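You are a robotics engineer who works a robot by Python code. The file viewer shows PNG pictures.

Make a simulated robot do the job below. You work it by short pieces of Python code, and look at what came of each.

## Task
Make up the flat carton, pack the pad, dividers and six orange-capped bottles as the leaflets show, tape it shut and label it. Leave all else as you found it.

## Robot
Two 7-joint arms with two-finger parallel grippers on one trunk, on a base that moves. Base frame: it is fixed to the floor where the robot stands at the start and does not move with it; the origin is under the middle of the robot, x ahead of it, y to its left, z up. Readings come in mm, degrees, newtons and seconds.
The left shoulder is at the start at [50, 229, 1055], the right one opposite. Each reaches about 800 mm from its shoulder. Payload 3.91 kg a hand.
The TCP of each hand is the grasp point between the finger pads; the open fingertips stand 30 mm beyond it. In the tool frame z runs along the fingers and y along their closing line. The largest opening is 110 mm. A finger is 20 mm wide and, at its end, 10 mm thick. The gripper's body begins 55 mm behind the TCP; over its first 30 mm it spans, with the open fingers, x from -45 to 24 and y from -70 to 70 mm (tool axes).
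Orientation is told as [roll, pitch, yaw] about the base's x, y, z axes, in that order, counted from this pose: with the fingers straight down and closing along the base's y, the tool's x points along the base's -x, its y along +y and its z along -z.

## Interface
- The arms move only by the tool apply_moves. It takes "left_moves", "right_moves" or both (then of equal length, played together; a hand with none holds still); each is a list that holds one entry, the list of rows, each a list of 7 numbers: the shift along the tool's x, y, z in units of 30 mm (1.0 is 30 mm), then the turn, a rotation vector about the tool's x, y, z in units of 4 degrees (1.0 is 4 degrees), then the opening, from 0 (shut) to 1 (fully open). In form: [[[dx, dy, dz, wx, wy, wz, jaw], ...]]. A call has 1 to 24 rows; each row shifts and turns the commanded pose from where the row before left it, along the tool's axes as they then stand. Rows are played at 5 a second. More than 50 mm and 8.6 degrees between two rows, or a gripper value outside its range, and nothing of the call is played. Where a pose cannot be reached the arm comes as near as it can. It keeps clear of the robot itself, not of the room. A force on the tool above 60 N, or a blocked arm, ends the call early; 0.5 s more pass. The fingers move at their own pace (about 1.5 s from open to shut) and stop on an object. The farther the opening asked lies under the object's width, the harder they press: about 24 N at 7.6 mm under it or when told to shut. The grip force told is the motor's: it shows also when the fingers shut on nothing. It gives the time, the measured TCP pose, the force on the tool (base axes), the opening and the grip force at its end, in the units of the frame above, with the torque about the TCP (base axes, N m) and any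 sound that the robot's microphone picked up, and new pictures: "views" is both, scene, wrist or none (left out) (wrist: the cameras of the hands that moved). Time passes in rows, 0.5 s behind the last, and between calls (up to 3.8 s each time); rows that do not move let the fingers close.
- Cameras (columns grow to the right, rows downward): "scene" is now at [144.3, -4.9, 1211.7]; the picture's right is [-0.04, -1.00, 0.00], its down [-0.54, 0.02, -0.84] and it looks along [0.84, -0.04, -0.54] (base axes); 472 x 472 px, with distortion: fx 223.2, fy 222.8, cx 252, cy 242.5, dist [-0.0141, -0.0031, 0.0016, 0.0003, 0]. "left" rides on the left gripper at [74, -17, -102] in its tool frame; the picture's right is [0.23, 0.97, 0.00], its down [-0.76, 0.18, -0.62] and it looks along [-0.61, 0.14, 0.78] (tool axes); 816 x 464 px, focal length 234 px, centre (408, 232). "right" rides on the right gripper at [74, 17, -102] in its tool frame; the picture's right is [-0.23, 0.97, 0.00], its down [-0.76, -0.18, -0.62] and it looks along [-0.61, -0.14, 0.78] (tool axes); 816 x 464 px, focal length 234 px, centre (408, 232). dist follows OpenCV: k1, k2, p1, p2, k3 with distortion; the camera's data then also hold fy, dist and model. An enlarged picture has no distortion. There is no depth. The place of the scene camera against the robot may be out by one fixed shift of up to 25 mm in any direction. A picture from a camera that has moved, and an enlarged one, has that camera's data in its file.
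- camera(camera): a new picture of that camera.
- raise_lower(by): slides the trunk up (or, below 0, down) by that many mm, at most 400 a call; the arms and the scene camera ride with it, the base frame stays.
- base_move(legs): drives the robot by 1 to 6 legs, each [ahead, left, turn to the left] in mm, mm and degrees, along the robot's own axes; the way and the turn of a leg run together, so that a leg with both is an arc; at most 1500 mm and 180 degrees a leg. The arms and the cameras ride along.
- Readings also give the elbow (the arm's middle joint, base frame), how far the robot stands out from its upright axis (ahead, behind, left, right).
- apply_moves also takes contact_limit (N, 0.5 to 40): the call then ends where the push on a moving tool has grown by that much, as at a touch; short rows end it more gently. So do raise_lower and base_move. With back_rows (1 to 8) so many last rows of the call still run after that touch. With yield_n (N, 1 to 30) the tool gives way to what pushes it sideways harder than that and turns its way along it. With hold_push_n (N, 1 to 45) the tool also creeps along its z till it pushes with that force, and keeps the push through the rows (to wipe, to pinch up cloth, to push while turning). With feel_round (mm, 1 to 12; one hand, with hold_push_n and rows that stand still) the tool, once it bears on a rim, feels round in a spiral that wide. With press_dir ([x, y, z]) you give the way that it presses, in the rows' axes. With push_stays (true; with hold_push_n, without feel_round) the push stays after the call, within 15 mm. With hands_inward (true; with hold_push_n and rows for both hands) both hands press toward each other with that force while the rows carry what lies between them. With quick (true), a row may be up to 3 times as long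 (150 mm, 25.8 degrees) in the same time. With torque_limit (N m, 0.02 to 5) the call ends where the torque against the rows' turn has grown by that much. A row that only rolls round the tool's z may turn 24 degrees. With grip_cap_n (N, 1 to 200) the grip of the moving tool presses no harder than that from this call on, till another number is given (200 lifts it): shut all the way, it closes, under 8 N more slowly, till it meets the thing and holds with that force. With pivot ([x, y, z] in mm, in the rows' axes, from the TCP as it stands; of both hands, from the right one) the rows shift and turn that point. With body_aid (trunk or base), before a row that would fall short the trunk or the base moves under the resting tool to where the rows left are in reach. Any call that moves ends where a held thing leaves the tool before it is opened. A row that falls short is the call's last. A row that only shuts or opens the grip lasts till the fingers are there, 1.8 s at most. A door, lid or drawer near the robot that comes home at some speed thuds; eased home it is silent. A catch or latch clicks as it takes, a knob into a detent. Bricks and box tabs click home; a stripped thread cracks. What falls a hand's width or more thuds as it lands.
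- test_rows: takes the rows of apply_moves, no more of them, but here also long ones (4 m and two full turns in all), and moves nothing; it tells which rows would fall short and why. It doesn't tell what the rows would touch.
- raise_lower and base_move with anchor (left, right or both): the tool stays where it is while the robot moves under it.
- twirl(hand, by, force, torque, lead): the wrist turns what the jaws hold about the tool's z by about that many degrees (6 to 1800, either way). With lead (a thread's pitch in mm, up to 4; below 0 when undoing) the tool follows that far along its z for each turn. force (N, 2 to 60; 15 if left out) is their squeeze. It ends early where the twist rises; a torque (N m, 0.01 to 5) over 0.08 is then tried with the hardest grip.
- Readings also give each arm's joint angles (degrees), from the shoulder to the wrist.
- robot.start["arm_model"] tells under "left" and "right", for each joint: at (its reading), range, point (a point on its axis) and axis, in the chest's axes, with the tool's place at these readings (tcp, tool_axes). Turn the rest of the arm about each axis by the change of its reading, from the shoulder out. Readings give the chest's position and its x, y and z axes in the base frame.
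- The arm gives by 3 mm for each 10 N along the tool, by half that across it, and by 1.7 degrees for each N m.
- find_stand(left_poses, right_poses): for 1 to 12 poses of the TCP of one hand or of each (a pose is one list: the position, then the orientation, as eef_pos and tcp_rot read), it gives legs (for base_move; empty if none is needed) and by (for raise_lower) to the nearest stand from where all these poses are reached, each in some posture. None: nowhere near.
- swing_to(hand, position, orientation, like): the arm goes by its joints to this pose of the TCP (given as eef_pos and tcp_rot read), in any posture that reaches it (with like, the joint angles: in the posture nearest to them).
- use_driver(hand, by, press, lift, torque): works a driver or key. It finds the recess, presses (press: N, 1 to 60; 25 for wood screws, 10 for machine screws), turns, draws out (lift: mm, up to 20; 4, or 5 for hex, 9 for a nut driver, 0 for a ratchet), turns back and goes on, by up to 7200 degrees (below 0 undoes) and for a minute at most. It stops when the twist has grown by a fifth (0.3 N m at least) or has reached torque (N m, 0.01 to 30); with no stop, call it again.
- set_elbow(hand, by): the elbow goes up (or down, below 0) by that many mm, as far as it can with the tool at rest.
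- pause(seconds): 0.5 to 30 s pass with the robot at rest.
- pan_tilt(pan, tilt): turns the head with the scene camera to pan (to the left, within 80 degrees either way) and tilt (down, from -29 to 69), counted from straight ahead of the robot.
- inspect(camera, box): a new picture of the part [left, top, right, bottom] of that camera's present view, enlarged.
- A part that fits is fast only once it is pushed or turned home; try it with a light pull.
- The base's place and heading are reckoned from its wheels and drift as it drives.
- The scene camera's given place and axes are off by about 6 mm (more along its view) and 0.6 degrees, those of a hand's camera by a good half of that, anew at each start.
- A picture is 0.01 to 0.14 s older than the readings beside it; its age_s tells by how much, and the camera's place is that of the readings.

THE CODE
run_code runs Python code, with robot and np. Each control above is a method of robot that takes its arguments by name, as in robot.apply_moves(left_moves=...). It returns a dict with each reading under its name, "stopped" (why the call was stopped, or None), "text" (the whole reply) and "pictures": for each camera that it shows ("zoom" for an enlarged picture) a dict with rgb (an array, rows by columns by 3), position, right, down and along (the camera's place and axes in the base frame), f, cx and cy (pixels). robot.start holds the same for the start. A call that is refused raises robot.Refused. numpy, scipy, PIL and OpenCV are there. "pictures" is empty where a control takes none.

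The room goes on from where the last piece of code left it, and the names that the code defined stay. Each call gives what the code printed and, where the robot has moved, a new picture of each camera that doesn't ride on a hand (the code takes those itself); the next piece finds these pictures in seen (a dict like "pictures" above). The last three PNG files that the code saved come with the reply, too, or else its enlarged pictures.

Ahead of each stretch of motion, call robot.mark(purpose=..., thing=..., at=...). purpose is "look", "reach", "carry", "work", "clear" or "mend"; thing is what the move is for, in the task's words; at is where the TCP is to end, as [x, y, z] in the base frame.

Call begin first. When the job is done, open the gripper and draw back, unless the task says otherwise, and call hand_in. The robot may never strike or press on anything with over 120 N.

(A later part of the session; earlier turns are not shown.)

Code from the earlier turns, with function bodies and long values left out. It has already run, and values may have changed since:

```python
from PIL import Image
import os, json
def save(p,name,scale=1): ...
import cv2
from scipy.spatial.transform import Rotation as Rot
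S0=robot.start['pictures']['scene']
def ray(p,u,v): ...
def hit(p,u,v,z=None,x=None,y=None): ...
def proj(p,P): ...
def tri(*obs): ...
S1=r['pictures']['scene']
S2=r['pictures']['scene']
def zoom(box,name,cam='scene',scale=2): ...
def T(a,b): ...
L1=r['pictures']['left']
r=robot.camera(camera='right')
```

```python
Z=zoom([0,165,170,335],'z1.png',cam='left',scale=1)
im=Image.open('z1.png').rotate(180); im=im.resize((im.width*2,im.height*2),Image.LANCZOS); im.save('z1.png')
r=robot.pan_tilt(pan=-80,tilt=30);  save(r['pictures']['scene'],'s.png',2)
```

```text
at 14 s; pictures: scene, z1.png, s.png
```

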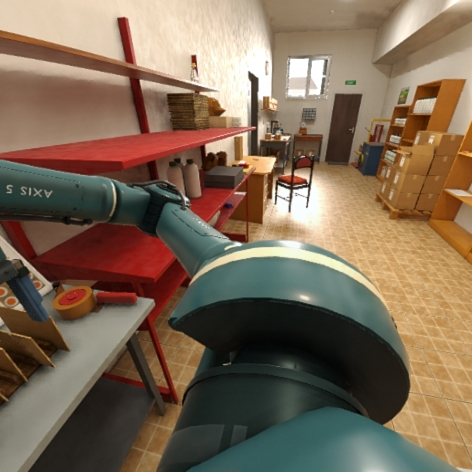

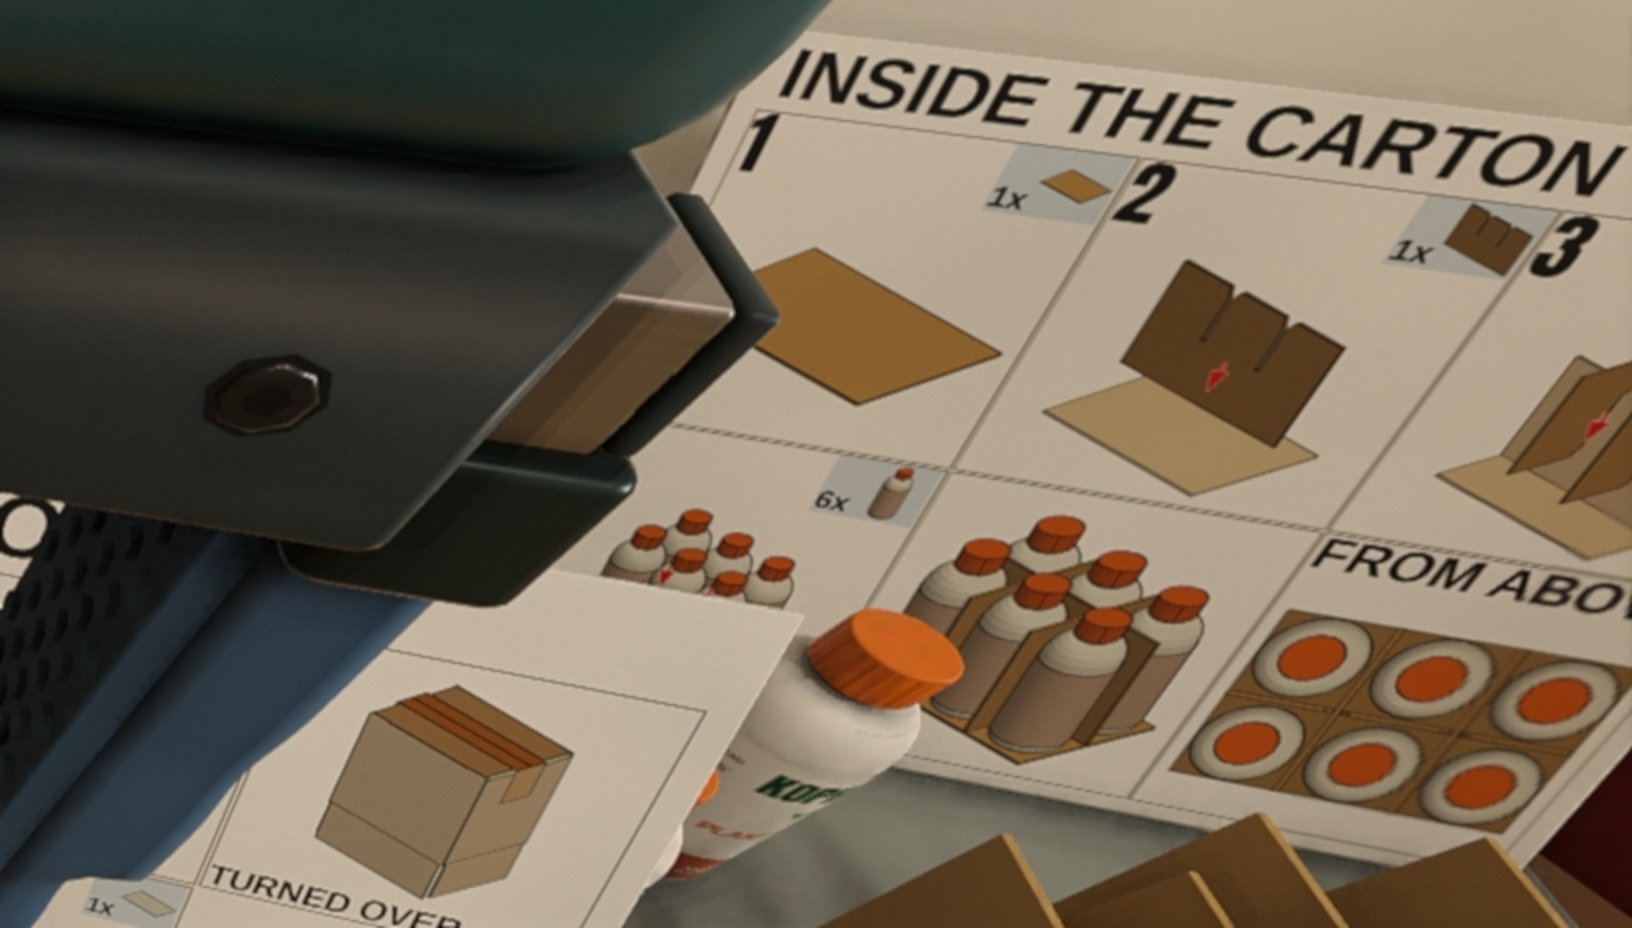

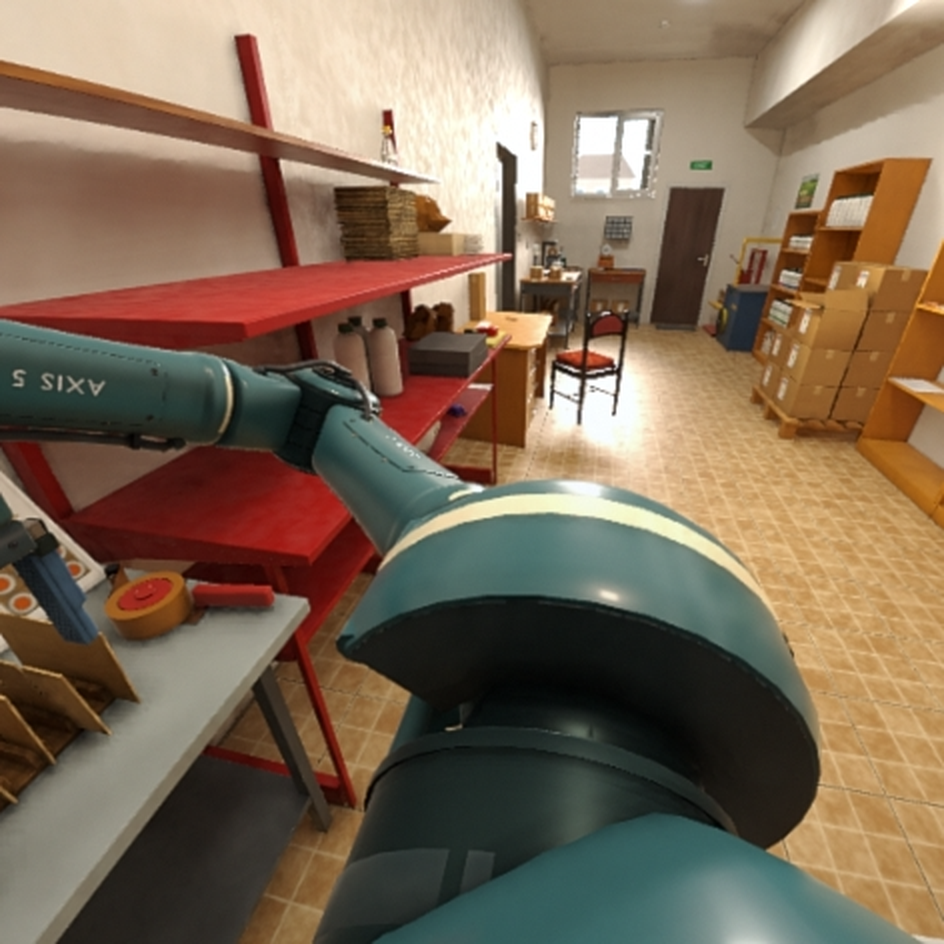

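```python
S3=r['pictures']['scene']
print('post',hit(S2,733/2,741/2,z=0),hit(S3,352/2,805/2,z=0))
print('table FR',hit(S2,931/2,601/2,z=853),hit(S3,308/2,600/2,z=853))
for y in (-1060,-1090,-1120):
    print(y,'shelf corner lo',hit(S3,312/2,556/2,y=y),'hi',hit(S3,243/2,322/2,y=y))
R0=np.array([[-1,0,0],[0,1,0],[0,0,-1.]])
def RM(rpy): return Rot.from_euler('xyz',rpy,degrees=True).as_matrix()@R0
def RPY(R): return Rot.from_matrix(R@R0.T).as_euler('xyz',degrees=True)
def RZY(z,y):
    z=np.array(z,float);z/=np.linalg.norm(z);y=np.array(y,float);y-=z*(y@z);y/=np.linalg.norm(y)
    return np.stack([np.cross(y,z),y,z],1)
def AX(axis,deg): 
    a=np.array(axis,float); return Rot.from_rotvec(a/np.linalg.norm(a)*np.radians(deg)).as_matrix()
st={}; JAW={'left':1.0,'right':1.0}
def upd(r):
    for k,v in r.items():
        if k not in('pictures','text'): st[k]=v
    return r
upd(r)
def pose(h): return np.array(st[h+'_eef_pos'],float),RM(st[h+'_tcp_rot'])
def brief(r=None,hs=('left','right')):
    if r is not None:
        if r.get('stopped'): print('STOPPED:',r['stopped'])
        known=('time_s','left_','right_','trunk','robot x','stands','chest','head')
        for l in r['text'].split('\n'):
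            if l.strip() and not l.startswith(known): print('  >',l)
    for h in hs:
        print(h,'p',st[h+'_eef_pos'],'rot',st[h+'_tcp_rot'],'F',st[h+'_contact_force'],'M',st[h+'_moment'],'w',st[h+'_width'],'g',st[h+'_gripper_force'],'elb',st[h+'_elbow'],'q',np.round(st[h+'_joint angles']).astype(int).tolist())
def asR(o): 
    o=np.array(o,float); return o if o.shape==(3,3) else RM(o)
def sample(h,wps,step=40,ang=7.5,n=None,start=None,ease=True):
    """wps: list of (pos,ori,jaw) ; None keeps. returns list of (p,R,jaw) evenly paced"""
    p,R=start if start is not None else pose(h); j=JAW[h]
    K=[(p,R,j)]
    for w in wps:
        w=list(w)+[None]*(3-len(w))
        p=p if w[0] is None else np.array(w[0],float); R=R if w[1] is None else asR(w[1]); j=j if w[2] is None else w[2]
        K.append((p,R,j))
    L=[max(np.linalg.norm(b[0]-a[0])/step,np.degrees(Rot.from_matrix(a[1].T@b[1]).magnitude())/ang,1e-6) for a,b in zip(K,K[1:])]
    ns=[max(1,int(np.ceil(l-1e-6))) for l in L]
    if n is not None:
        while sum(ns)<n: ns[int(np.argmax(np.array(L)/np.array(ns)))]+=1
    out=[]
    for (a,b),m in zip(zip(K,K[1:]),ns):
        rv=Rot.from_matrix(a[1].T@b[1]).as_rotvec()
        for i in range(1,m+1):
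            t=i/m; out.append((a[0]+t*(b[0]-a[0]),a[1]@Rot.from_rotvec(rv*t).as_matrix(),a[2]+t*(b[2]-a[2])))
    return out
def torows(h,seq,start=None):
    p,R=start if start is not None else pose(h); rows=[]
    for q,Q,j in seq:
        rows.append([*(R.T@(q-p)/30),*(np.degrees(Rot.from_matrix(R.T@Q).as_rotvec())/4),float(np.clip(j,0,1))]); p,R=q,Q
    return [[float(x) for x in r] for r in rows]
def go(left=None,right=None,step=40,ang=7.5,hold=0,quiet=False,test=False,**kw):
    W={h:w for h,w in(('left',left),('right',right)) if w is not None}
    n=max(len(sample(h,w,step,ang)) for h,w in W.items())
    seqs={h:sample(h,w,step,ang,n) for h,w in W.items()}
    for h in seqs: seqs[h]+= [seqs[h][-1]]*hold
    return play(seqs,quiet=quiet,test=test,**kw)
def play(seqs,quiet=False,test=False,**kw):
    rows={h:torows(h,s) for h,s in seqs.items()}; n=len(next(iter(rows.values())))
    if test:
        k=int(np.ceil(n/24)); rr={h+'_moves':[torows(h,s[::-1][::k][::-1])] for h,s in seqs.items()}
        r=robot.test_rows(**rr); print(r['text']); return r
    nc=int(np.ceil(n/24)); sz=int(np.ceil(n/nc))
    for i in range(0,n,sz):
        r=upd(robot.apply_moves(**{h+'_moves':[rw[i:i+sz]] for h,rw in rows.items()},**kw))
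        for h in rows: JAW[h]=rows[h][min(i+sz,n)-1][6]
        if r['stopped']: break
    if not quiet: brief(r,list(rows))
    return r
def cam(c,name=None,scale=1.5,rot=False):
    p=robot.camera(camera=c)['pictures'][c]
    if name: save(p,name,scale)
    return p
go(left=[([650,-150,1290],[0,0,0])],right=[([500,-830,1230],[0,0,0])],test=True);
```

```text
post [  584.7 -1050.6     0. ] [  584.6 -1062.6     0. ]
table FR [  487.9 -1003.2   853. ] [  487.1 -1017.9   853. ]
-1060 shelf corner lo [  488.9 -1060.    917.6] hi [  498.2 -1060.   1313.2]
-1090 shelf corner lo [  512.9 -1090.    890.4] hi [  522.7 -1090.   1307.5]
-1120 shelf corner lo [  536.8 -1120.    863.1] hi [  547.2 -1120.   1301.8]
left hand would fall short: row 7, 8 (row 7: joint 7 at its end (1 is at the shoulder); short by 16.0 mm and 0.0 degrees; no clear posture reaches the last pose from here; it does with the base 100.0 mm ahead and 0.0 to the left; it does with the tool turned by [0.0, -30.0, 0.0] degrees about the base axes; with body_aid the robot looks for a place from which the rows are in reach)
at 14 s; pictures: scene
```

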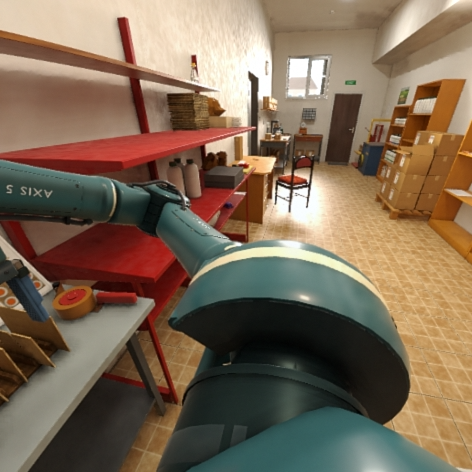

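```python
robot.mark(purpose='look',thing='flat carton and tape gun',at=[800,-150,1260])
upd(robot.pan_tilt(pan=0,tilt=50))
r=upd(robot.base_move(legs=[[190,0,0]])); brief(r); print(st['robot x, y, heading'])
r=go(left=[([810,-150,1260],[0,-12,0])],right=[([660,-810,1180],[0,-5,0])])
S4=cam('scene','s.png',2); L2=cam('left','l.png'); R2=cam('right','r.png')
```

```text
left p [700.5, -119.4, 1291.3] rot [0.1, -0.1, -0.2] F [-0.3, 0.0, 0.9] M [0.02, -0.01, -0.03] w 110.3 g 0.0 elb [470.5, 22.1, 1350.1] q [112, 41, -82, 73, -80, 115, -144]
right p [561.2, -578.8, 1211.7] rot [0.2, 0.0, -0.2] F [0.7, 0.2, 0.3] M [-0.01, -0.02, -0.02] w 110.2 g 0.1 elb [467.5, -831.3, 1271.0] q [91, 46, -62, 116, -76, 115, -106]
[186.6, -393.4, -0.3]
  > left joints allow a turn about the tool's z of: [10.0, -330.0]
  > right joints allow a turn about the tool's z of: [330.0, -10.0]
left p [809.6, -150.4, 1258.2] rot [0.0, -11.8, 0.0] F [-0.6, -0.7, 0.5] M [0.02, -0.02, 0.04] w 110.3 g 0.1 elb [507.8, -40.8, 1353.9] q [110, 28, -92, 53, -85, 96, -154]
right p [661.5, -811.9, 1180.6] rot [-0.1, -5.1, 0.3] F [-0.6, -0.2, -0.7] M [-0.02, 0.0, -0.03] w 110.2 g 0.1 elb [375.6, -902.7, 1277.3] q [98, 68, -79, 89, -89, 103, -158]
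at 20 s; pictures: scene, s.png, l.png, r.png
```

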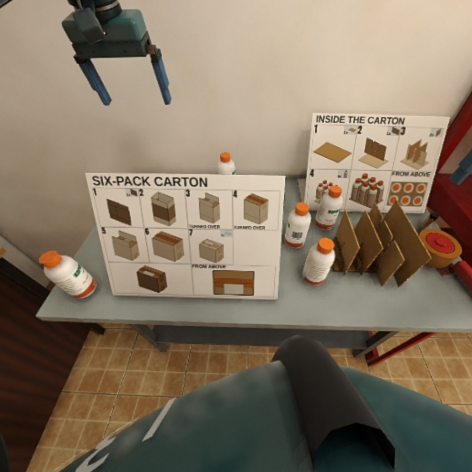

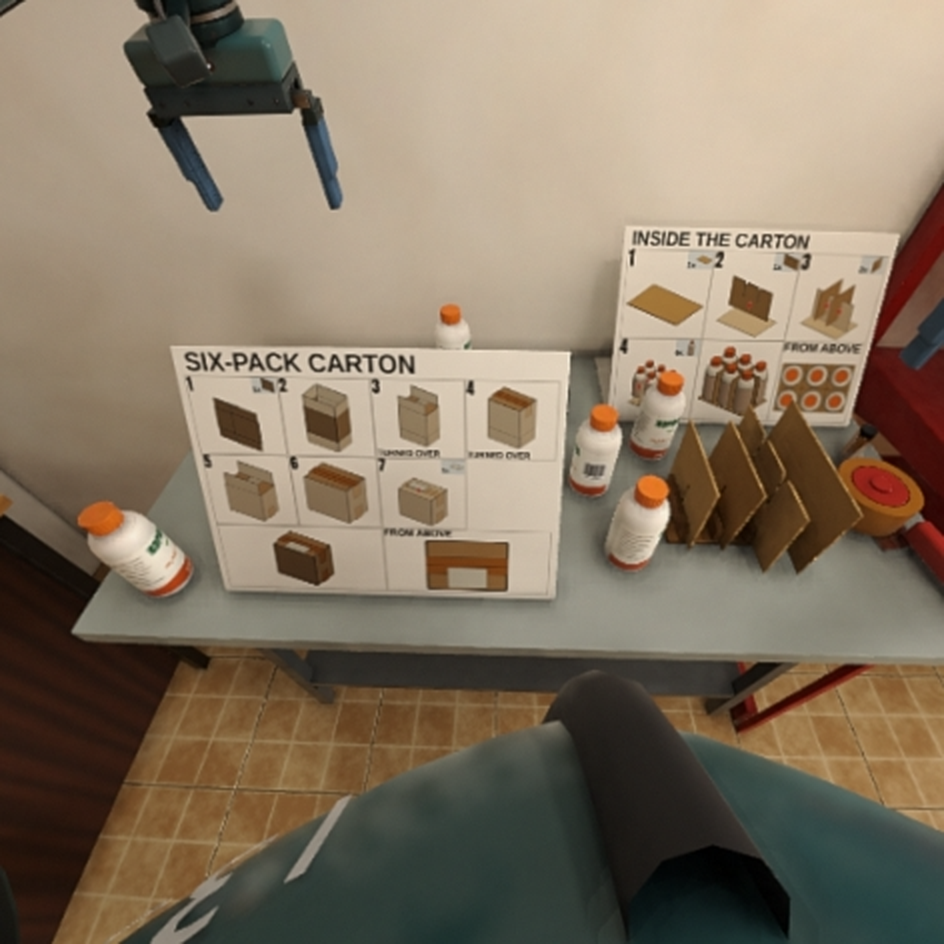

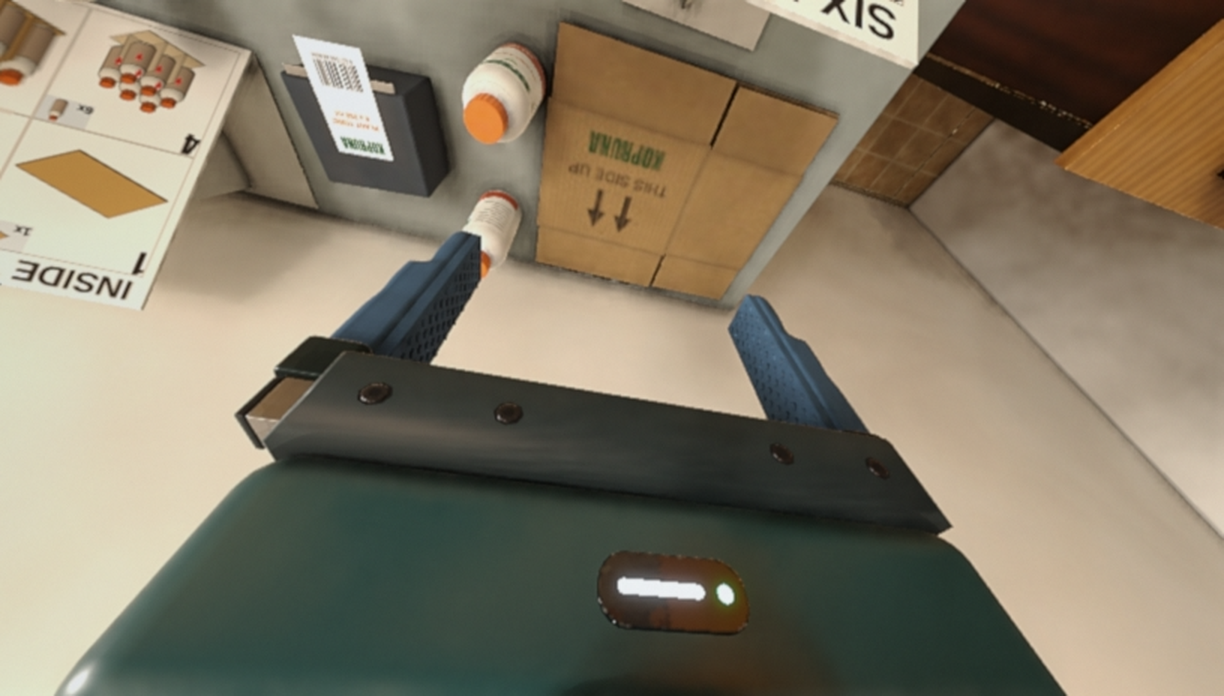

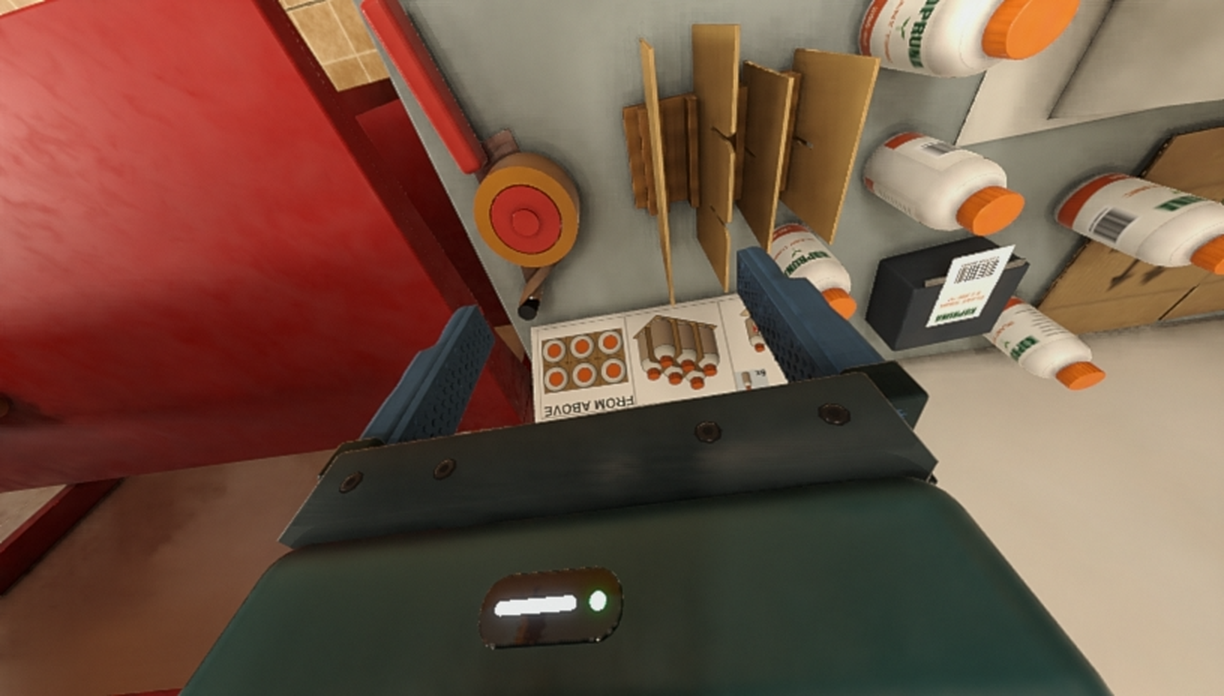

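```python
def zoomr(box,name,cam,scale=1.5):
    p=zoom(box,name,cam=cam,scale=scale); return p
ZL1=zoomr([320,0,600,215],'z1.png','left')
ZR1=zoomr([230,0,420,225],'z2.png','right')
ZR2=zoomr([400,0,610,210],'z3.png','right')
print(ZL1['rgb'].shape,ZR1['rgb'].shape)
```

```text
(464, 816, 3) (464, 816, 3)
at 20 s; pictures: z1.png, z2.png, z3.png
```

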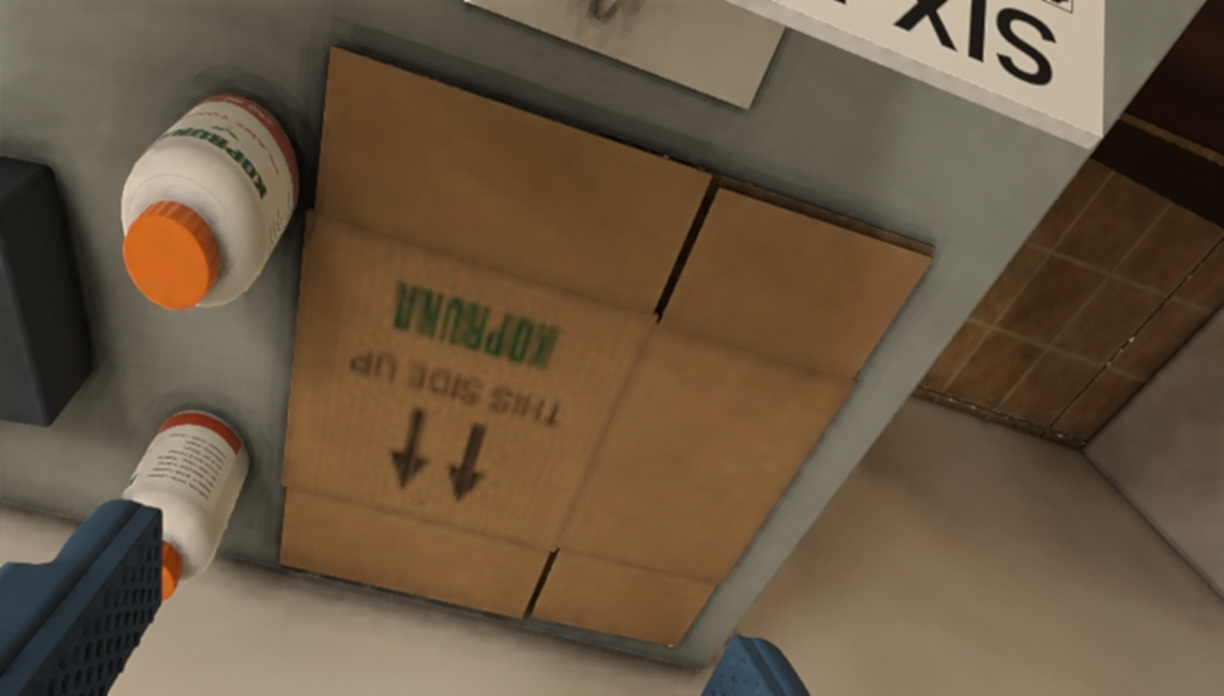

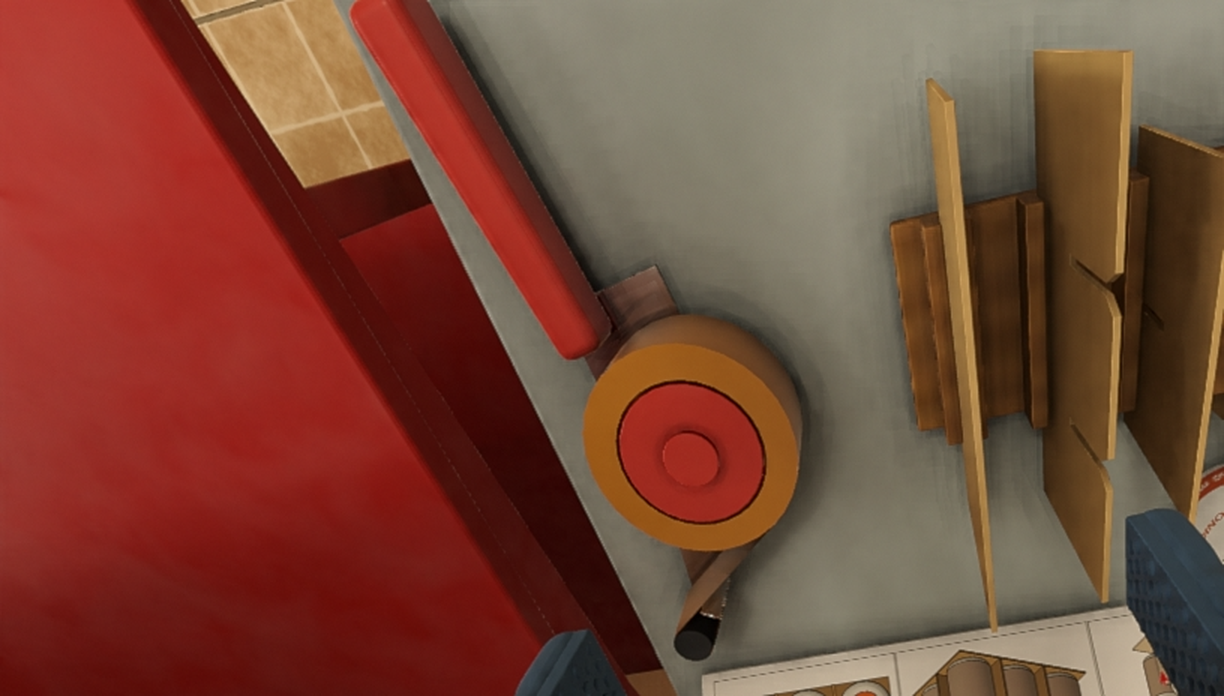

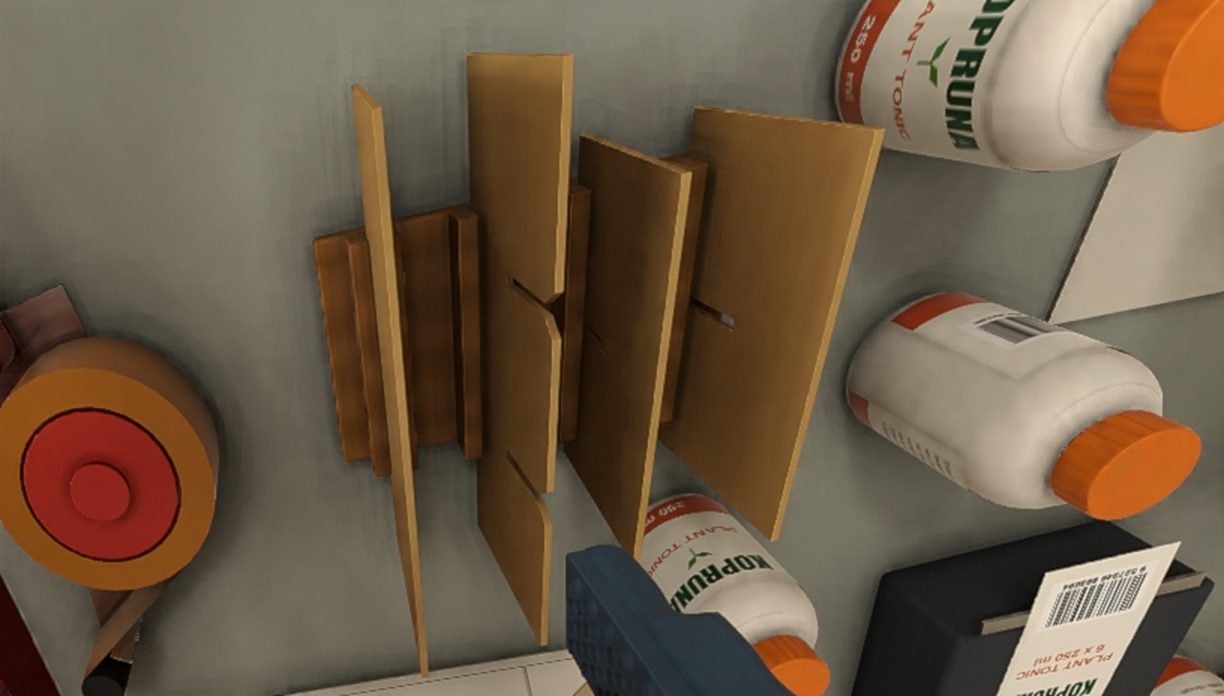

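```python
ZS1=zoom([370,110,455,195],'z1.png')
ZS2=zoom([400,200,472,300],'z2.png')
ZL2=zoomr([170,10,320,140],'z3.png','left')
```

```text
at 20 s; pictures: z1.png, z2.png, z3.png
```

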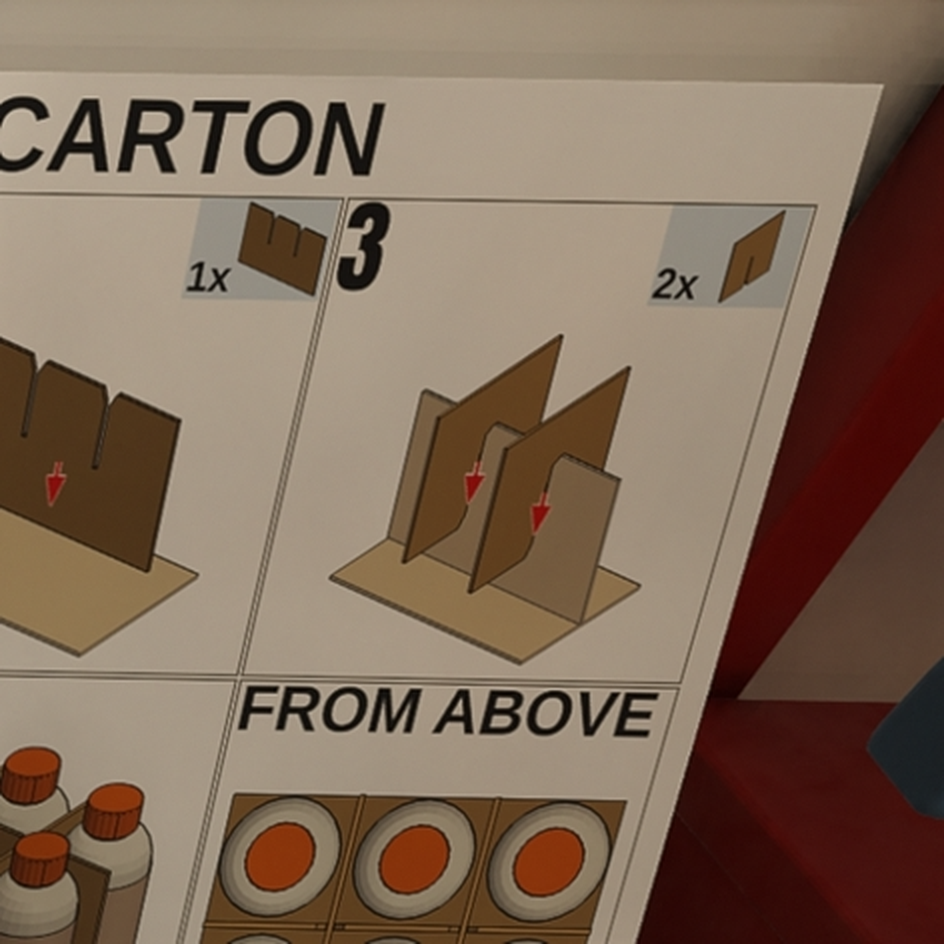

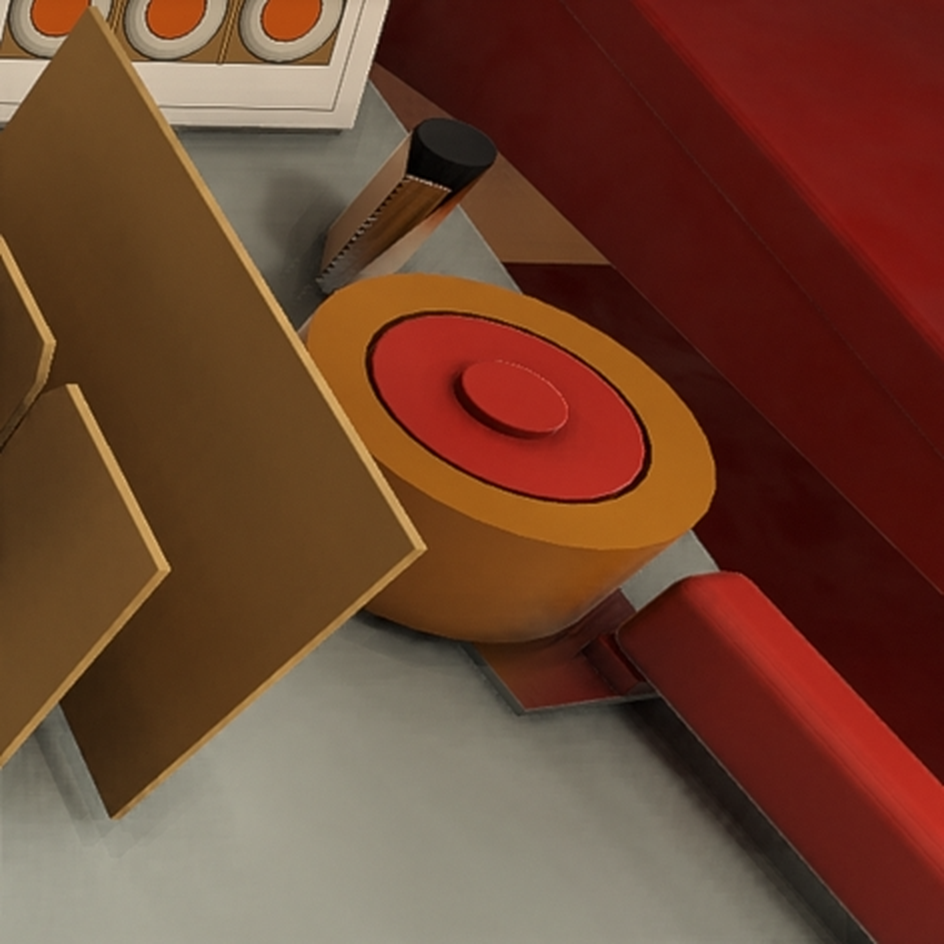

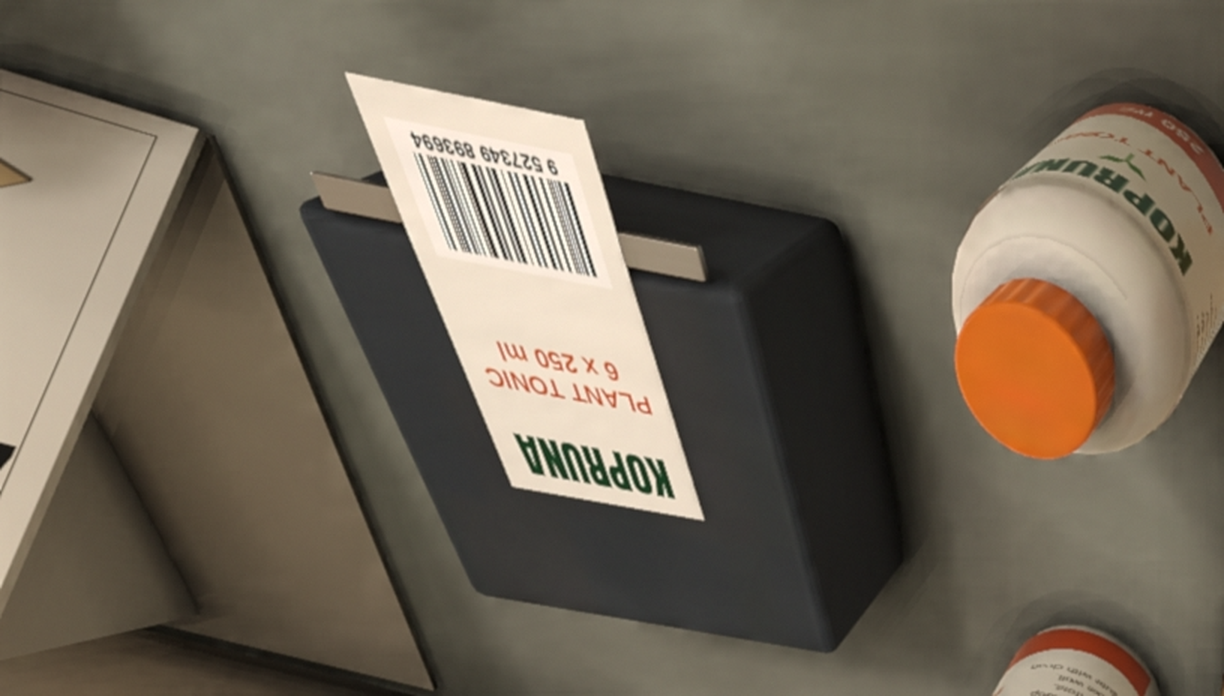

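```python
def U(p,u,v,s): return (p,(u+.5)/s-.5,(v+.5)/s-.5)
def H(p,u,v,s,**k): return hit(*U(p,u,v,s),**k)
from PIL import ImageDraw
def ortho(p,name,x0,x1,y0,y1,z,res=1.0,grid=50):
    xs=np.arange(x1,x0,-1/res); ys=np.arange(y1,y0,-1/res)
    X,Y=np.meshgrid(xs,ys,indexing='ij'); P=np.stack([X.ravel(),Y.ravel(),np.full(X.size,z)],1)
    uv=proj(p,P).astype(np.float32); fr=((P-p['position'])@p['along']>0)
    uv[~fr]=-10
    im=cv2.remap(p['rgb'],uv[:,0].reshape(X.shape),uv[:,1].reshape(X.shape),cv2.INTER_CUBIC)
    im=Image.fromarray(im); d=ImageDraw.Draw(im,'RGBA')
    for x in np.arange(np.ceil(x0/grid)*grid,x1,grid):
        d.line([(0,(x1-x)*res),(im.width,(x1-x)*res)],fill=(0,255,255,70)); d.text((2,(x1-x)*res),'%d'%x,fill=(0,255,255,255))
    for y in np.arange(np.ceil(y0/grid)*grid,y1,grid):
        d.line([((y1-y)*res,0),((y1-y)*res,im.height)],fill=(0,255,255,70)); d.text(((y1-y)*res+2,2),'%d'%y,fill=(0,255,255,255))
    im.save(name)
print('carton')
for nm,(u,v) in dict(FR=(331,47),Fslit=(714,177),FL=(932,254),creaseR=(308,211),creaseM=(658,316),creaseL=(856,379),c2R=(284,486),c2M=(555,550),c2L=(720,582),BR=(280,565),Bslit=(527,616),BL=(677,645)).items(): print(nm,H(ZL1,u,v,1.5,z=862))
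print('capB',tri(U(L2,485,118,1.5),U(R2,1215,254,1.5)))
print('capC',tri(U(R2,1083,374,1.5),U(S4,450,310,2)))
print('capD',tri(U(R2,1000,210,1.5),U(S4,604,411,2)))
print('capE',tri(U(R2,843,304,1.5),U(S4,671,378,2)))
print('capF',tri(U(R2,1040,12,1.5),U(S4,653,485,2)))
print('label', tri(U(ZL2,346,72,1.5),U(ZR2,1044,572,1.5)),tri(U(ZL2,584,120,1.5),U(ZR2,1181,542,1.5)))
print('label back', tri(U(L2,338,153,1.5),U(R2,927,327,1.5)),tri(U(L2,393,161,1.5),U(R2,980,316,1.5)))
ortho(L2,'l.png',650,1150,-650,200,855,res=1.4)
ortho(R2,'r.png',480,1150,-1100,-200,855,res=1.4)
```

```text
carton
FR [ 792.2 -229.9  862. ]
Fslit [796.3 -31.9 862. ]
FL [800.2  98.  862. ]
creaseR [ 860.3 -234.9  862. ]
creaseM [863.9 -31.1 862. ]
creaseL [868.1 100.  862. ]
c2R [1028.8 -237.2  862. ]
c2M [1030.9  -35.6  862. ]
c2L [1026.4   95.4  862. ]
BR [1097.8 -235.9  862. ]
Bslit [1096.5  -36.5  862. ]
BL [1093.7   92.9  862. ]
capB (array([ 857.6, -275.4,  985.5]), [4.7, 4.7])
capC (array([1011.9, -305.6, 1001.2]), [1.3, 1.3])
capD (array([ 751.4, -520.8, 1008.3]), [1.2, 1.2])
capE (array([ 818.1, -622. , 1009.9]), [1.2, 1.2])
capF (array([ 629.3, -556.5, 1007.2]), [1.1, 1.1])
label (array([ 850.7, -462.6,  930.4]), [3.8, 3.8]) (array([ 847.1, -404. ,  931. ]), [4.3, 4.3])
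label back (array([ 951.5, -456.8,  933.9]), [2.9, 2.9]) (array([ 946.7, -397.3,  933.4]), [3.8, 3.8])
at 20 s; pictures: l.png, r.png
```

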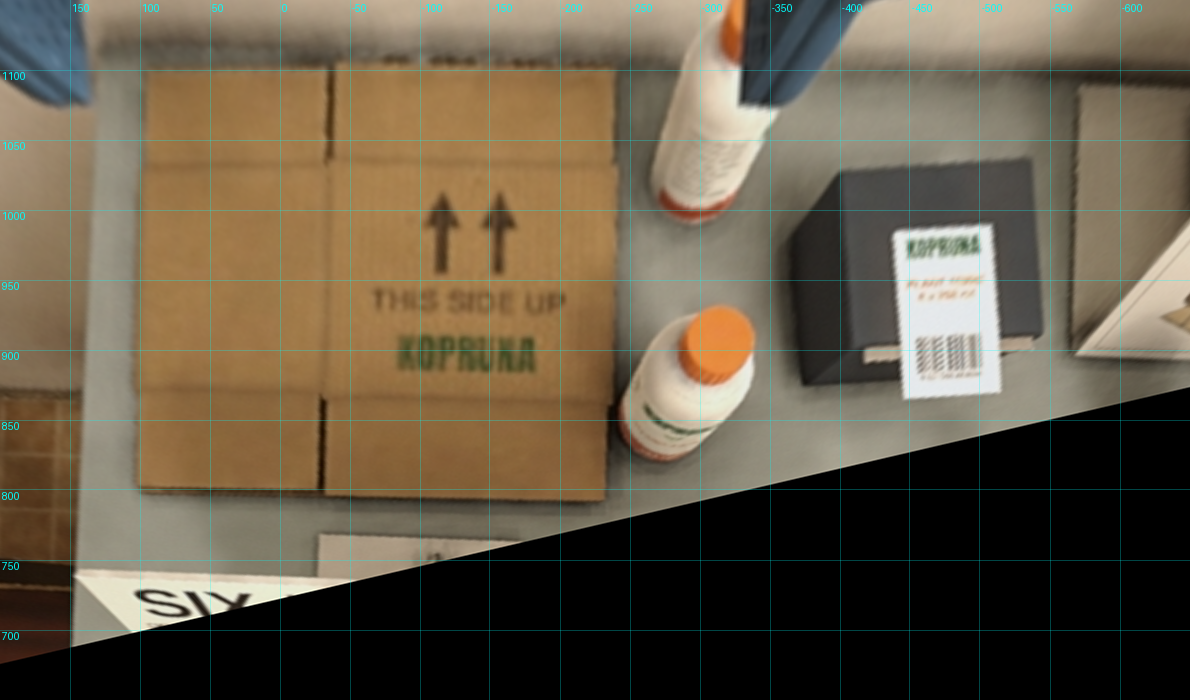

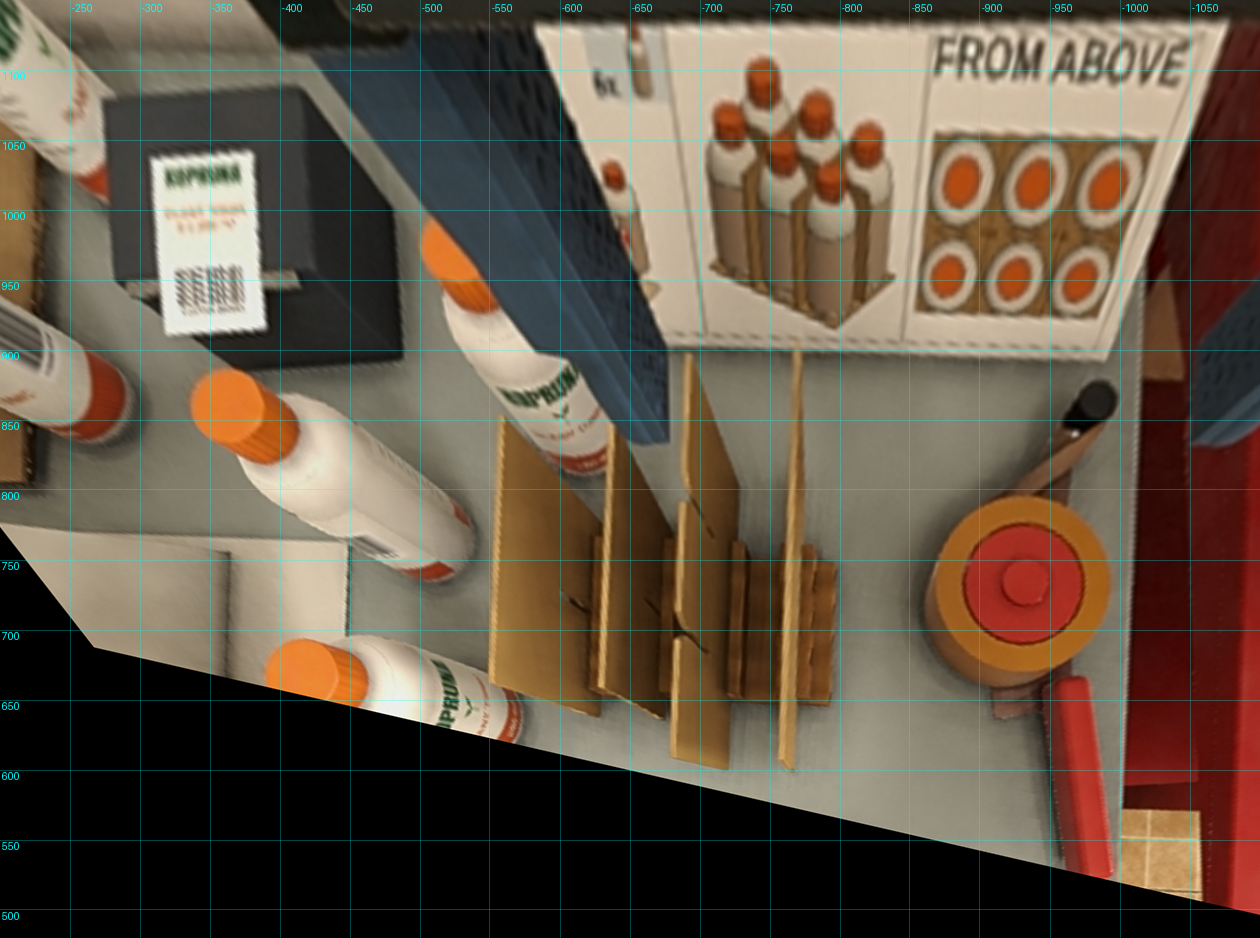

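```python
P,e=tri(U(S1,268,490,2),U(S2,78,491,2)); print('counter corner',P,e)
P0,e=tri(U(S1,268,490,2),U(S0,105,247,1)); print('counter corner',P0,e)
zc=P[2]
print('cab corner',H(S1,155,490,2,z=zc),H(S1,152,510,2,z=zc),H(S1,0,690,2,z=zc),'front edge',H(S1,0,925,2,z=zc))
print('L1', H(L1,848,345,1.5,z=zc), H(L1,945,352,1.5,z=zc),H(L1,1224,105,1.5,z=zc),H(L1,1145,0,1.5,z=zc))
save(S1,'s1.png',2)
```

```text
counter corner [798.2 477.7 786. ] [0.4, 0.4]
counter corner [810.3 484.5 776.3] [1.5, 1.5]
cab corner [799.6 711.4 786. ] [742.1 683.6 786. ] [392.4 695.4 786. ] front edge [157.2 504.3 786. ]
L1 [781.3 476.3 786. ] [749.7 700.4 786. ] [277.7 722.3 786. ] [222.2 489.3 786. ]
at 20 s; pictures: s1.png
```

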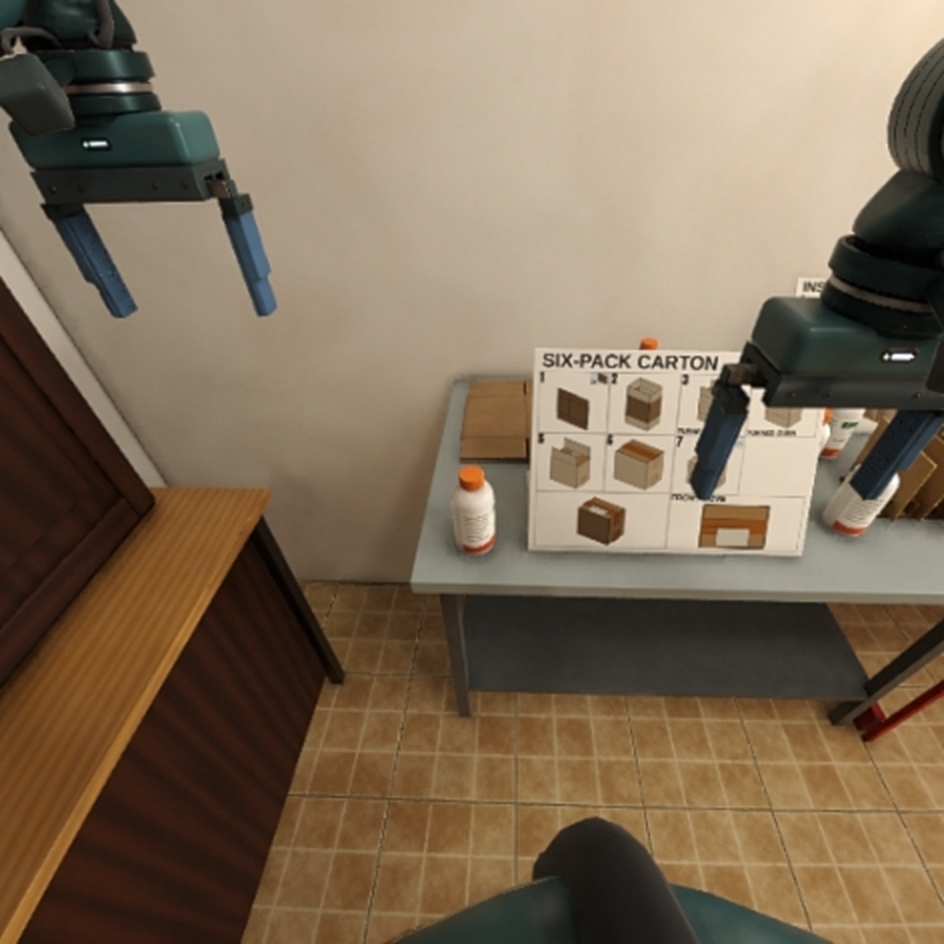

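```python
from scipy.optimize import least_squares
AM=robot.start['arm_model']
def fk(h,q,full=False):
    m=AM[h]; R=np.eye(3); t=np.zeros(3); pts=[]; axs=[]
    for i in range(7):
        a=np.array(m['axis'][i]); a=a/np.linalg.norm(a); p=np.array(m['point'][i])
        pts.append(R@p+t); axs.append(R@a)
        Ri=Rot.from_rotvec(a*np.radians(q[i]-m['at'][i])).as_matrix()
        t=t+R@(p-Ri@p); R=R@Ri
    P=R@np.array(m['tcp'])+t; Q=R@np.array(m['tool_axes']).T
    return (P,Q,np.array(pts),np.array(axs)) if full else (P,Q)
def chest(): return np.array(st['chest position'],float),np.array(st['chest axes'],float).T
def ik(h,P,Q,q0=None,C=None,margin=2,w0=0.02):
    c,A=chest() if C is None else (np.array(C[:3],float),AX([0,0,1],C[3] if len(C)>3 else 0))
    Pc=A.T@(np.array(P,float)-c); Qc=A.T@asR(Q)
    rg=np.array(AM[h]['range']); lo,hi=rg[:,0]+margin,rg[:,1]-margin
    q=np.clip(np.array(st[h+'_joint angles'] if q0 is None else q0,float),lo+1e-3,hi-1e-3); qs=q.copy()
    def res(q):
        p,R=fk(h,q); return np.r_[p-Pc,np.degrees(Rot.from_matrix(R@Qc.T).as_rotvec())*3,(q-qs)*w0]
    def jac(q):
        p,R,pts,axs=fk(h,q,True); J=np.zeros((13,7))
        J[:3]=np.cross(axs,p-pts).T*np.pi/180; J[3:6]=axs.T*3; J[6:]=np.eye(7)*w0; return J
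    s=least_squares(res,q,jac,bounds=(lo,hi),max_nfev=60)
    p,R,pts,_=fk(h,s.x,True)
    return s.x,float(np.linalg.norm(s.fun[:6])),(A@pts.T).T+c
def track(h,seq,C=None,q0=None,show=4):
    q=q0; out=[]
    for i,s in enumerate(seq):
        q,e,pts=ik(h,s[0],s[1],q,C); out.append((q,e,pts))
        if show and (i%show==0 or i==len(seq)-1 or e>3): print(i,np.round(s[0]),'q',np.round(q).astype(int),'err %.1f'%e,'elb',np.round(pts[3]),'wr',np.round(pts[5]))
    return out
for h in('left','right'):
    c,A=chest(); p,R=fk(h,st[h+'_joint angles']); print(A@p+c,RPY(A@R),pose(h)[0])
print('leg',tri(U(S1,465,716,2),U(S2,334,716,2)),'shelf',tri(U(S1,470,690,2),U(S2,324,688,2)))
for nm,a,b in (('TL',(255,349),(171,346)),('TR',(555,353),(571,352)),('BL',(274,551),(226,590)),('BR',(547,557),(555,599))):
    print(nm,tri(U(S2,*a,2),U(S4,*b,2)),H(S4,*b,2,z=1119 if nm[0]=='T' else 857))
print(H(L2,916,66,1.5,z=1117), tri(U(L2,916,66,1.5),U(S4,171,346,2)))
```

```text
[ 810.  -150.8 1258.2] [ -0.1 -11.6  -0. ] [ 809.6 -150.4 1258.2]
[ 661.3 -812.9 1180.1] [-0.  -5.1  0.1] [ 661.5 -811.9 1180.6]
leg (array([664.9, 118.1, -15. ]), [0.5, 0.5]) shelf (array([659. ,  92.1, 185.3]), [2.0, 2.0])
TL (array([ 724.9,  -46. , 1121.2]), [0.7, 0.7]) [ 727.4  -44.2 1119. ]
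TR (array([ 708.1, -463. , 1121.7]), [1.0, 1.0]) [ 711.9 -462.8 1119. ]
BL (array([578.9, -37.9, 858.8]), [0.1, 0.1]) [579.8 -36.8 857. ]
BR (array([ 565.6, -458.4,  859.6]), [0.7, 0.7]) [ 566.8 -458.   857. ]
[ 728.   -22.4 1117. ] (array([ 730.5,  -32.7, 1119.2]), [8.0, 8.0])
at 20 s; pictures: none, as the robot has not moved
```

```python
def draw(p,name,lines=(),pts=(),scale=2,col=(0,255,0)):
    im=Image.fromarray(p['rgb']).resize((int(p['rgb'].shape[1]*scale),int(p['rgb'].shape[0]*scale)),Image.LANCZOS); d=ImageDraw.Draw(im)
    for L in lines:
        uv=(proj(p,L)+.5)*scale-.5; d.line([tuple(x) for x in uv],fill=col,width=1)
    for P in pts:
        u,v=(proj(p,P)[0]+.5)*scale-.5; d.ellipse([u-3,v-3,u+3,v+3],outline=(255,0,255))
    im.save(name)
def fingers(h,S=None):
    S=S or st
    p=np.array(S[h+'_eef_pos']);R=RM(S[h+'_tcp_rot']); w=S[h+'_width']/2; L=[]
    for s in(1,-1):
        L.append([p+R@np.array(v) for v in [(-10,s*w,-20),(-10,s*w,30),(10,s*w,30),(10,s*w,-20)]])
        L.append([p+R@np.array(v) for v in [(-10,s*w,30),(-10,s*(w+10),30),(10,s*(w+10),30),(10,s*w,30)]])
    return L
Zf=zoom([65,40,185,120],'tmp.png'); draw(Zf,'z1.png',fingers('left'))
Zg=zoom([250,130,560,260],'tmp.png',cam='left'); draw(Zg,'z2.png',fingers('left'),scale=1.5)
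Zh=zoom([260,140,560,270],'tmp.png',cam='right'); draw(Zh,'z3.png',fingers('right'),scale=1.5)
os.remove('tmp.png')
```

```text
at 20 s; pictures: z1.png, z2.png, z3.png
```

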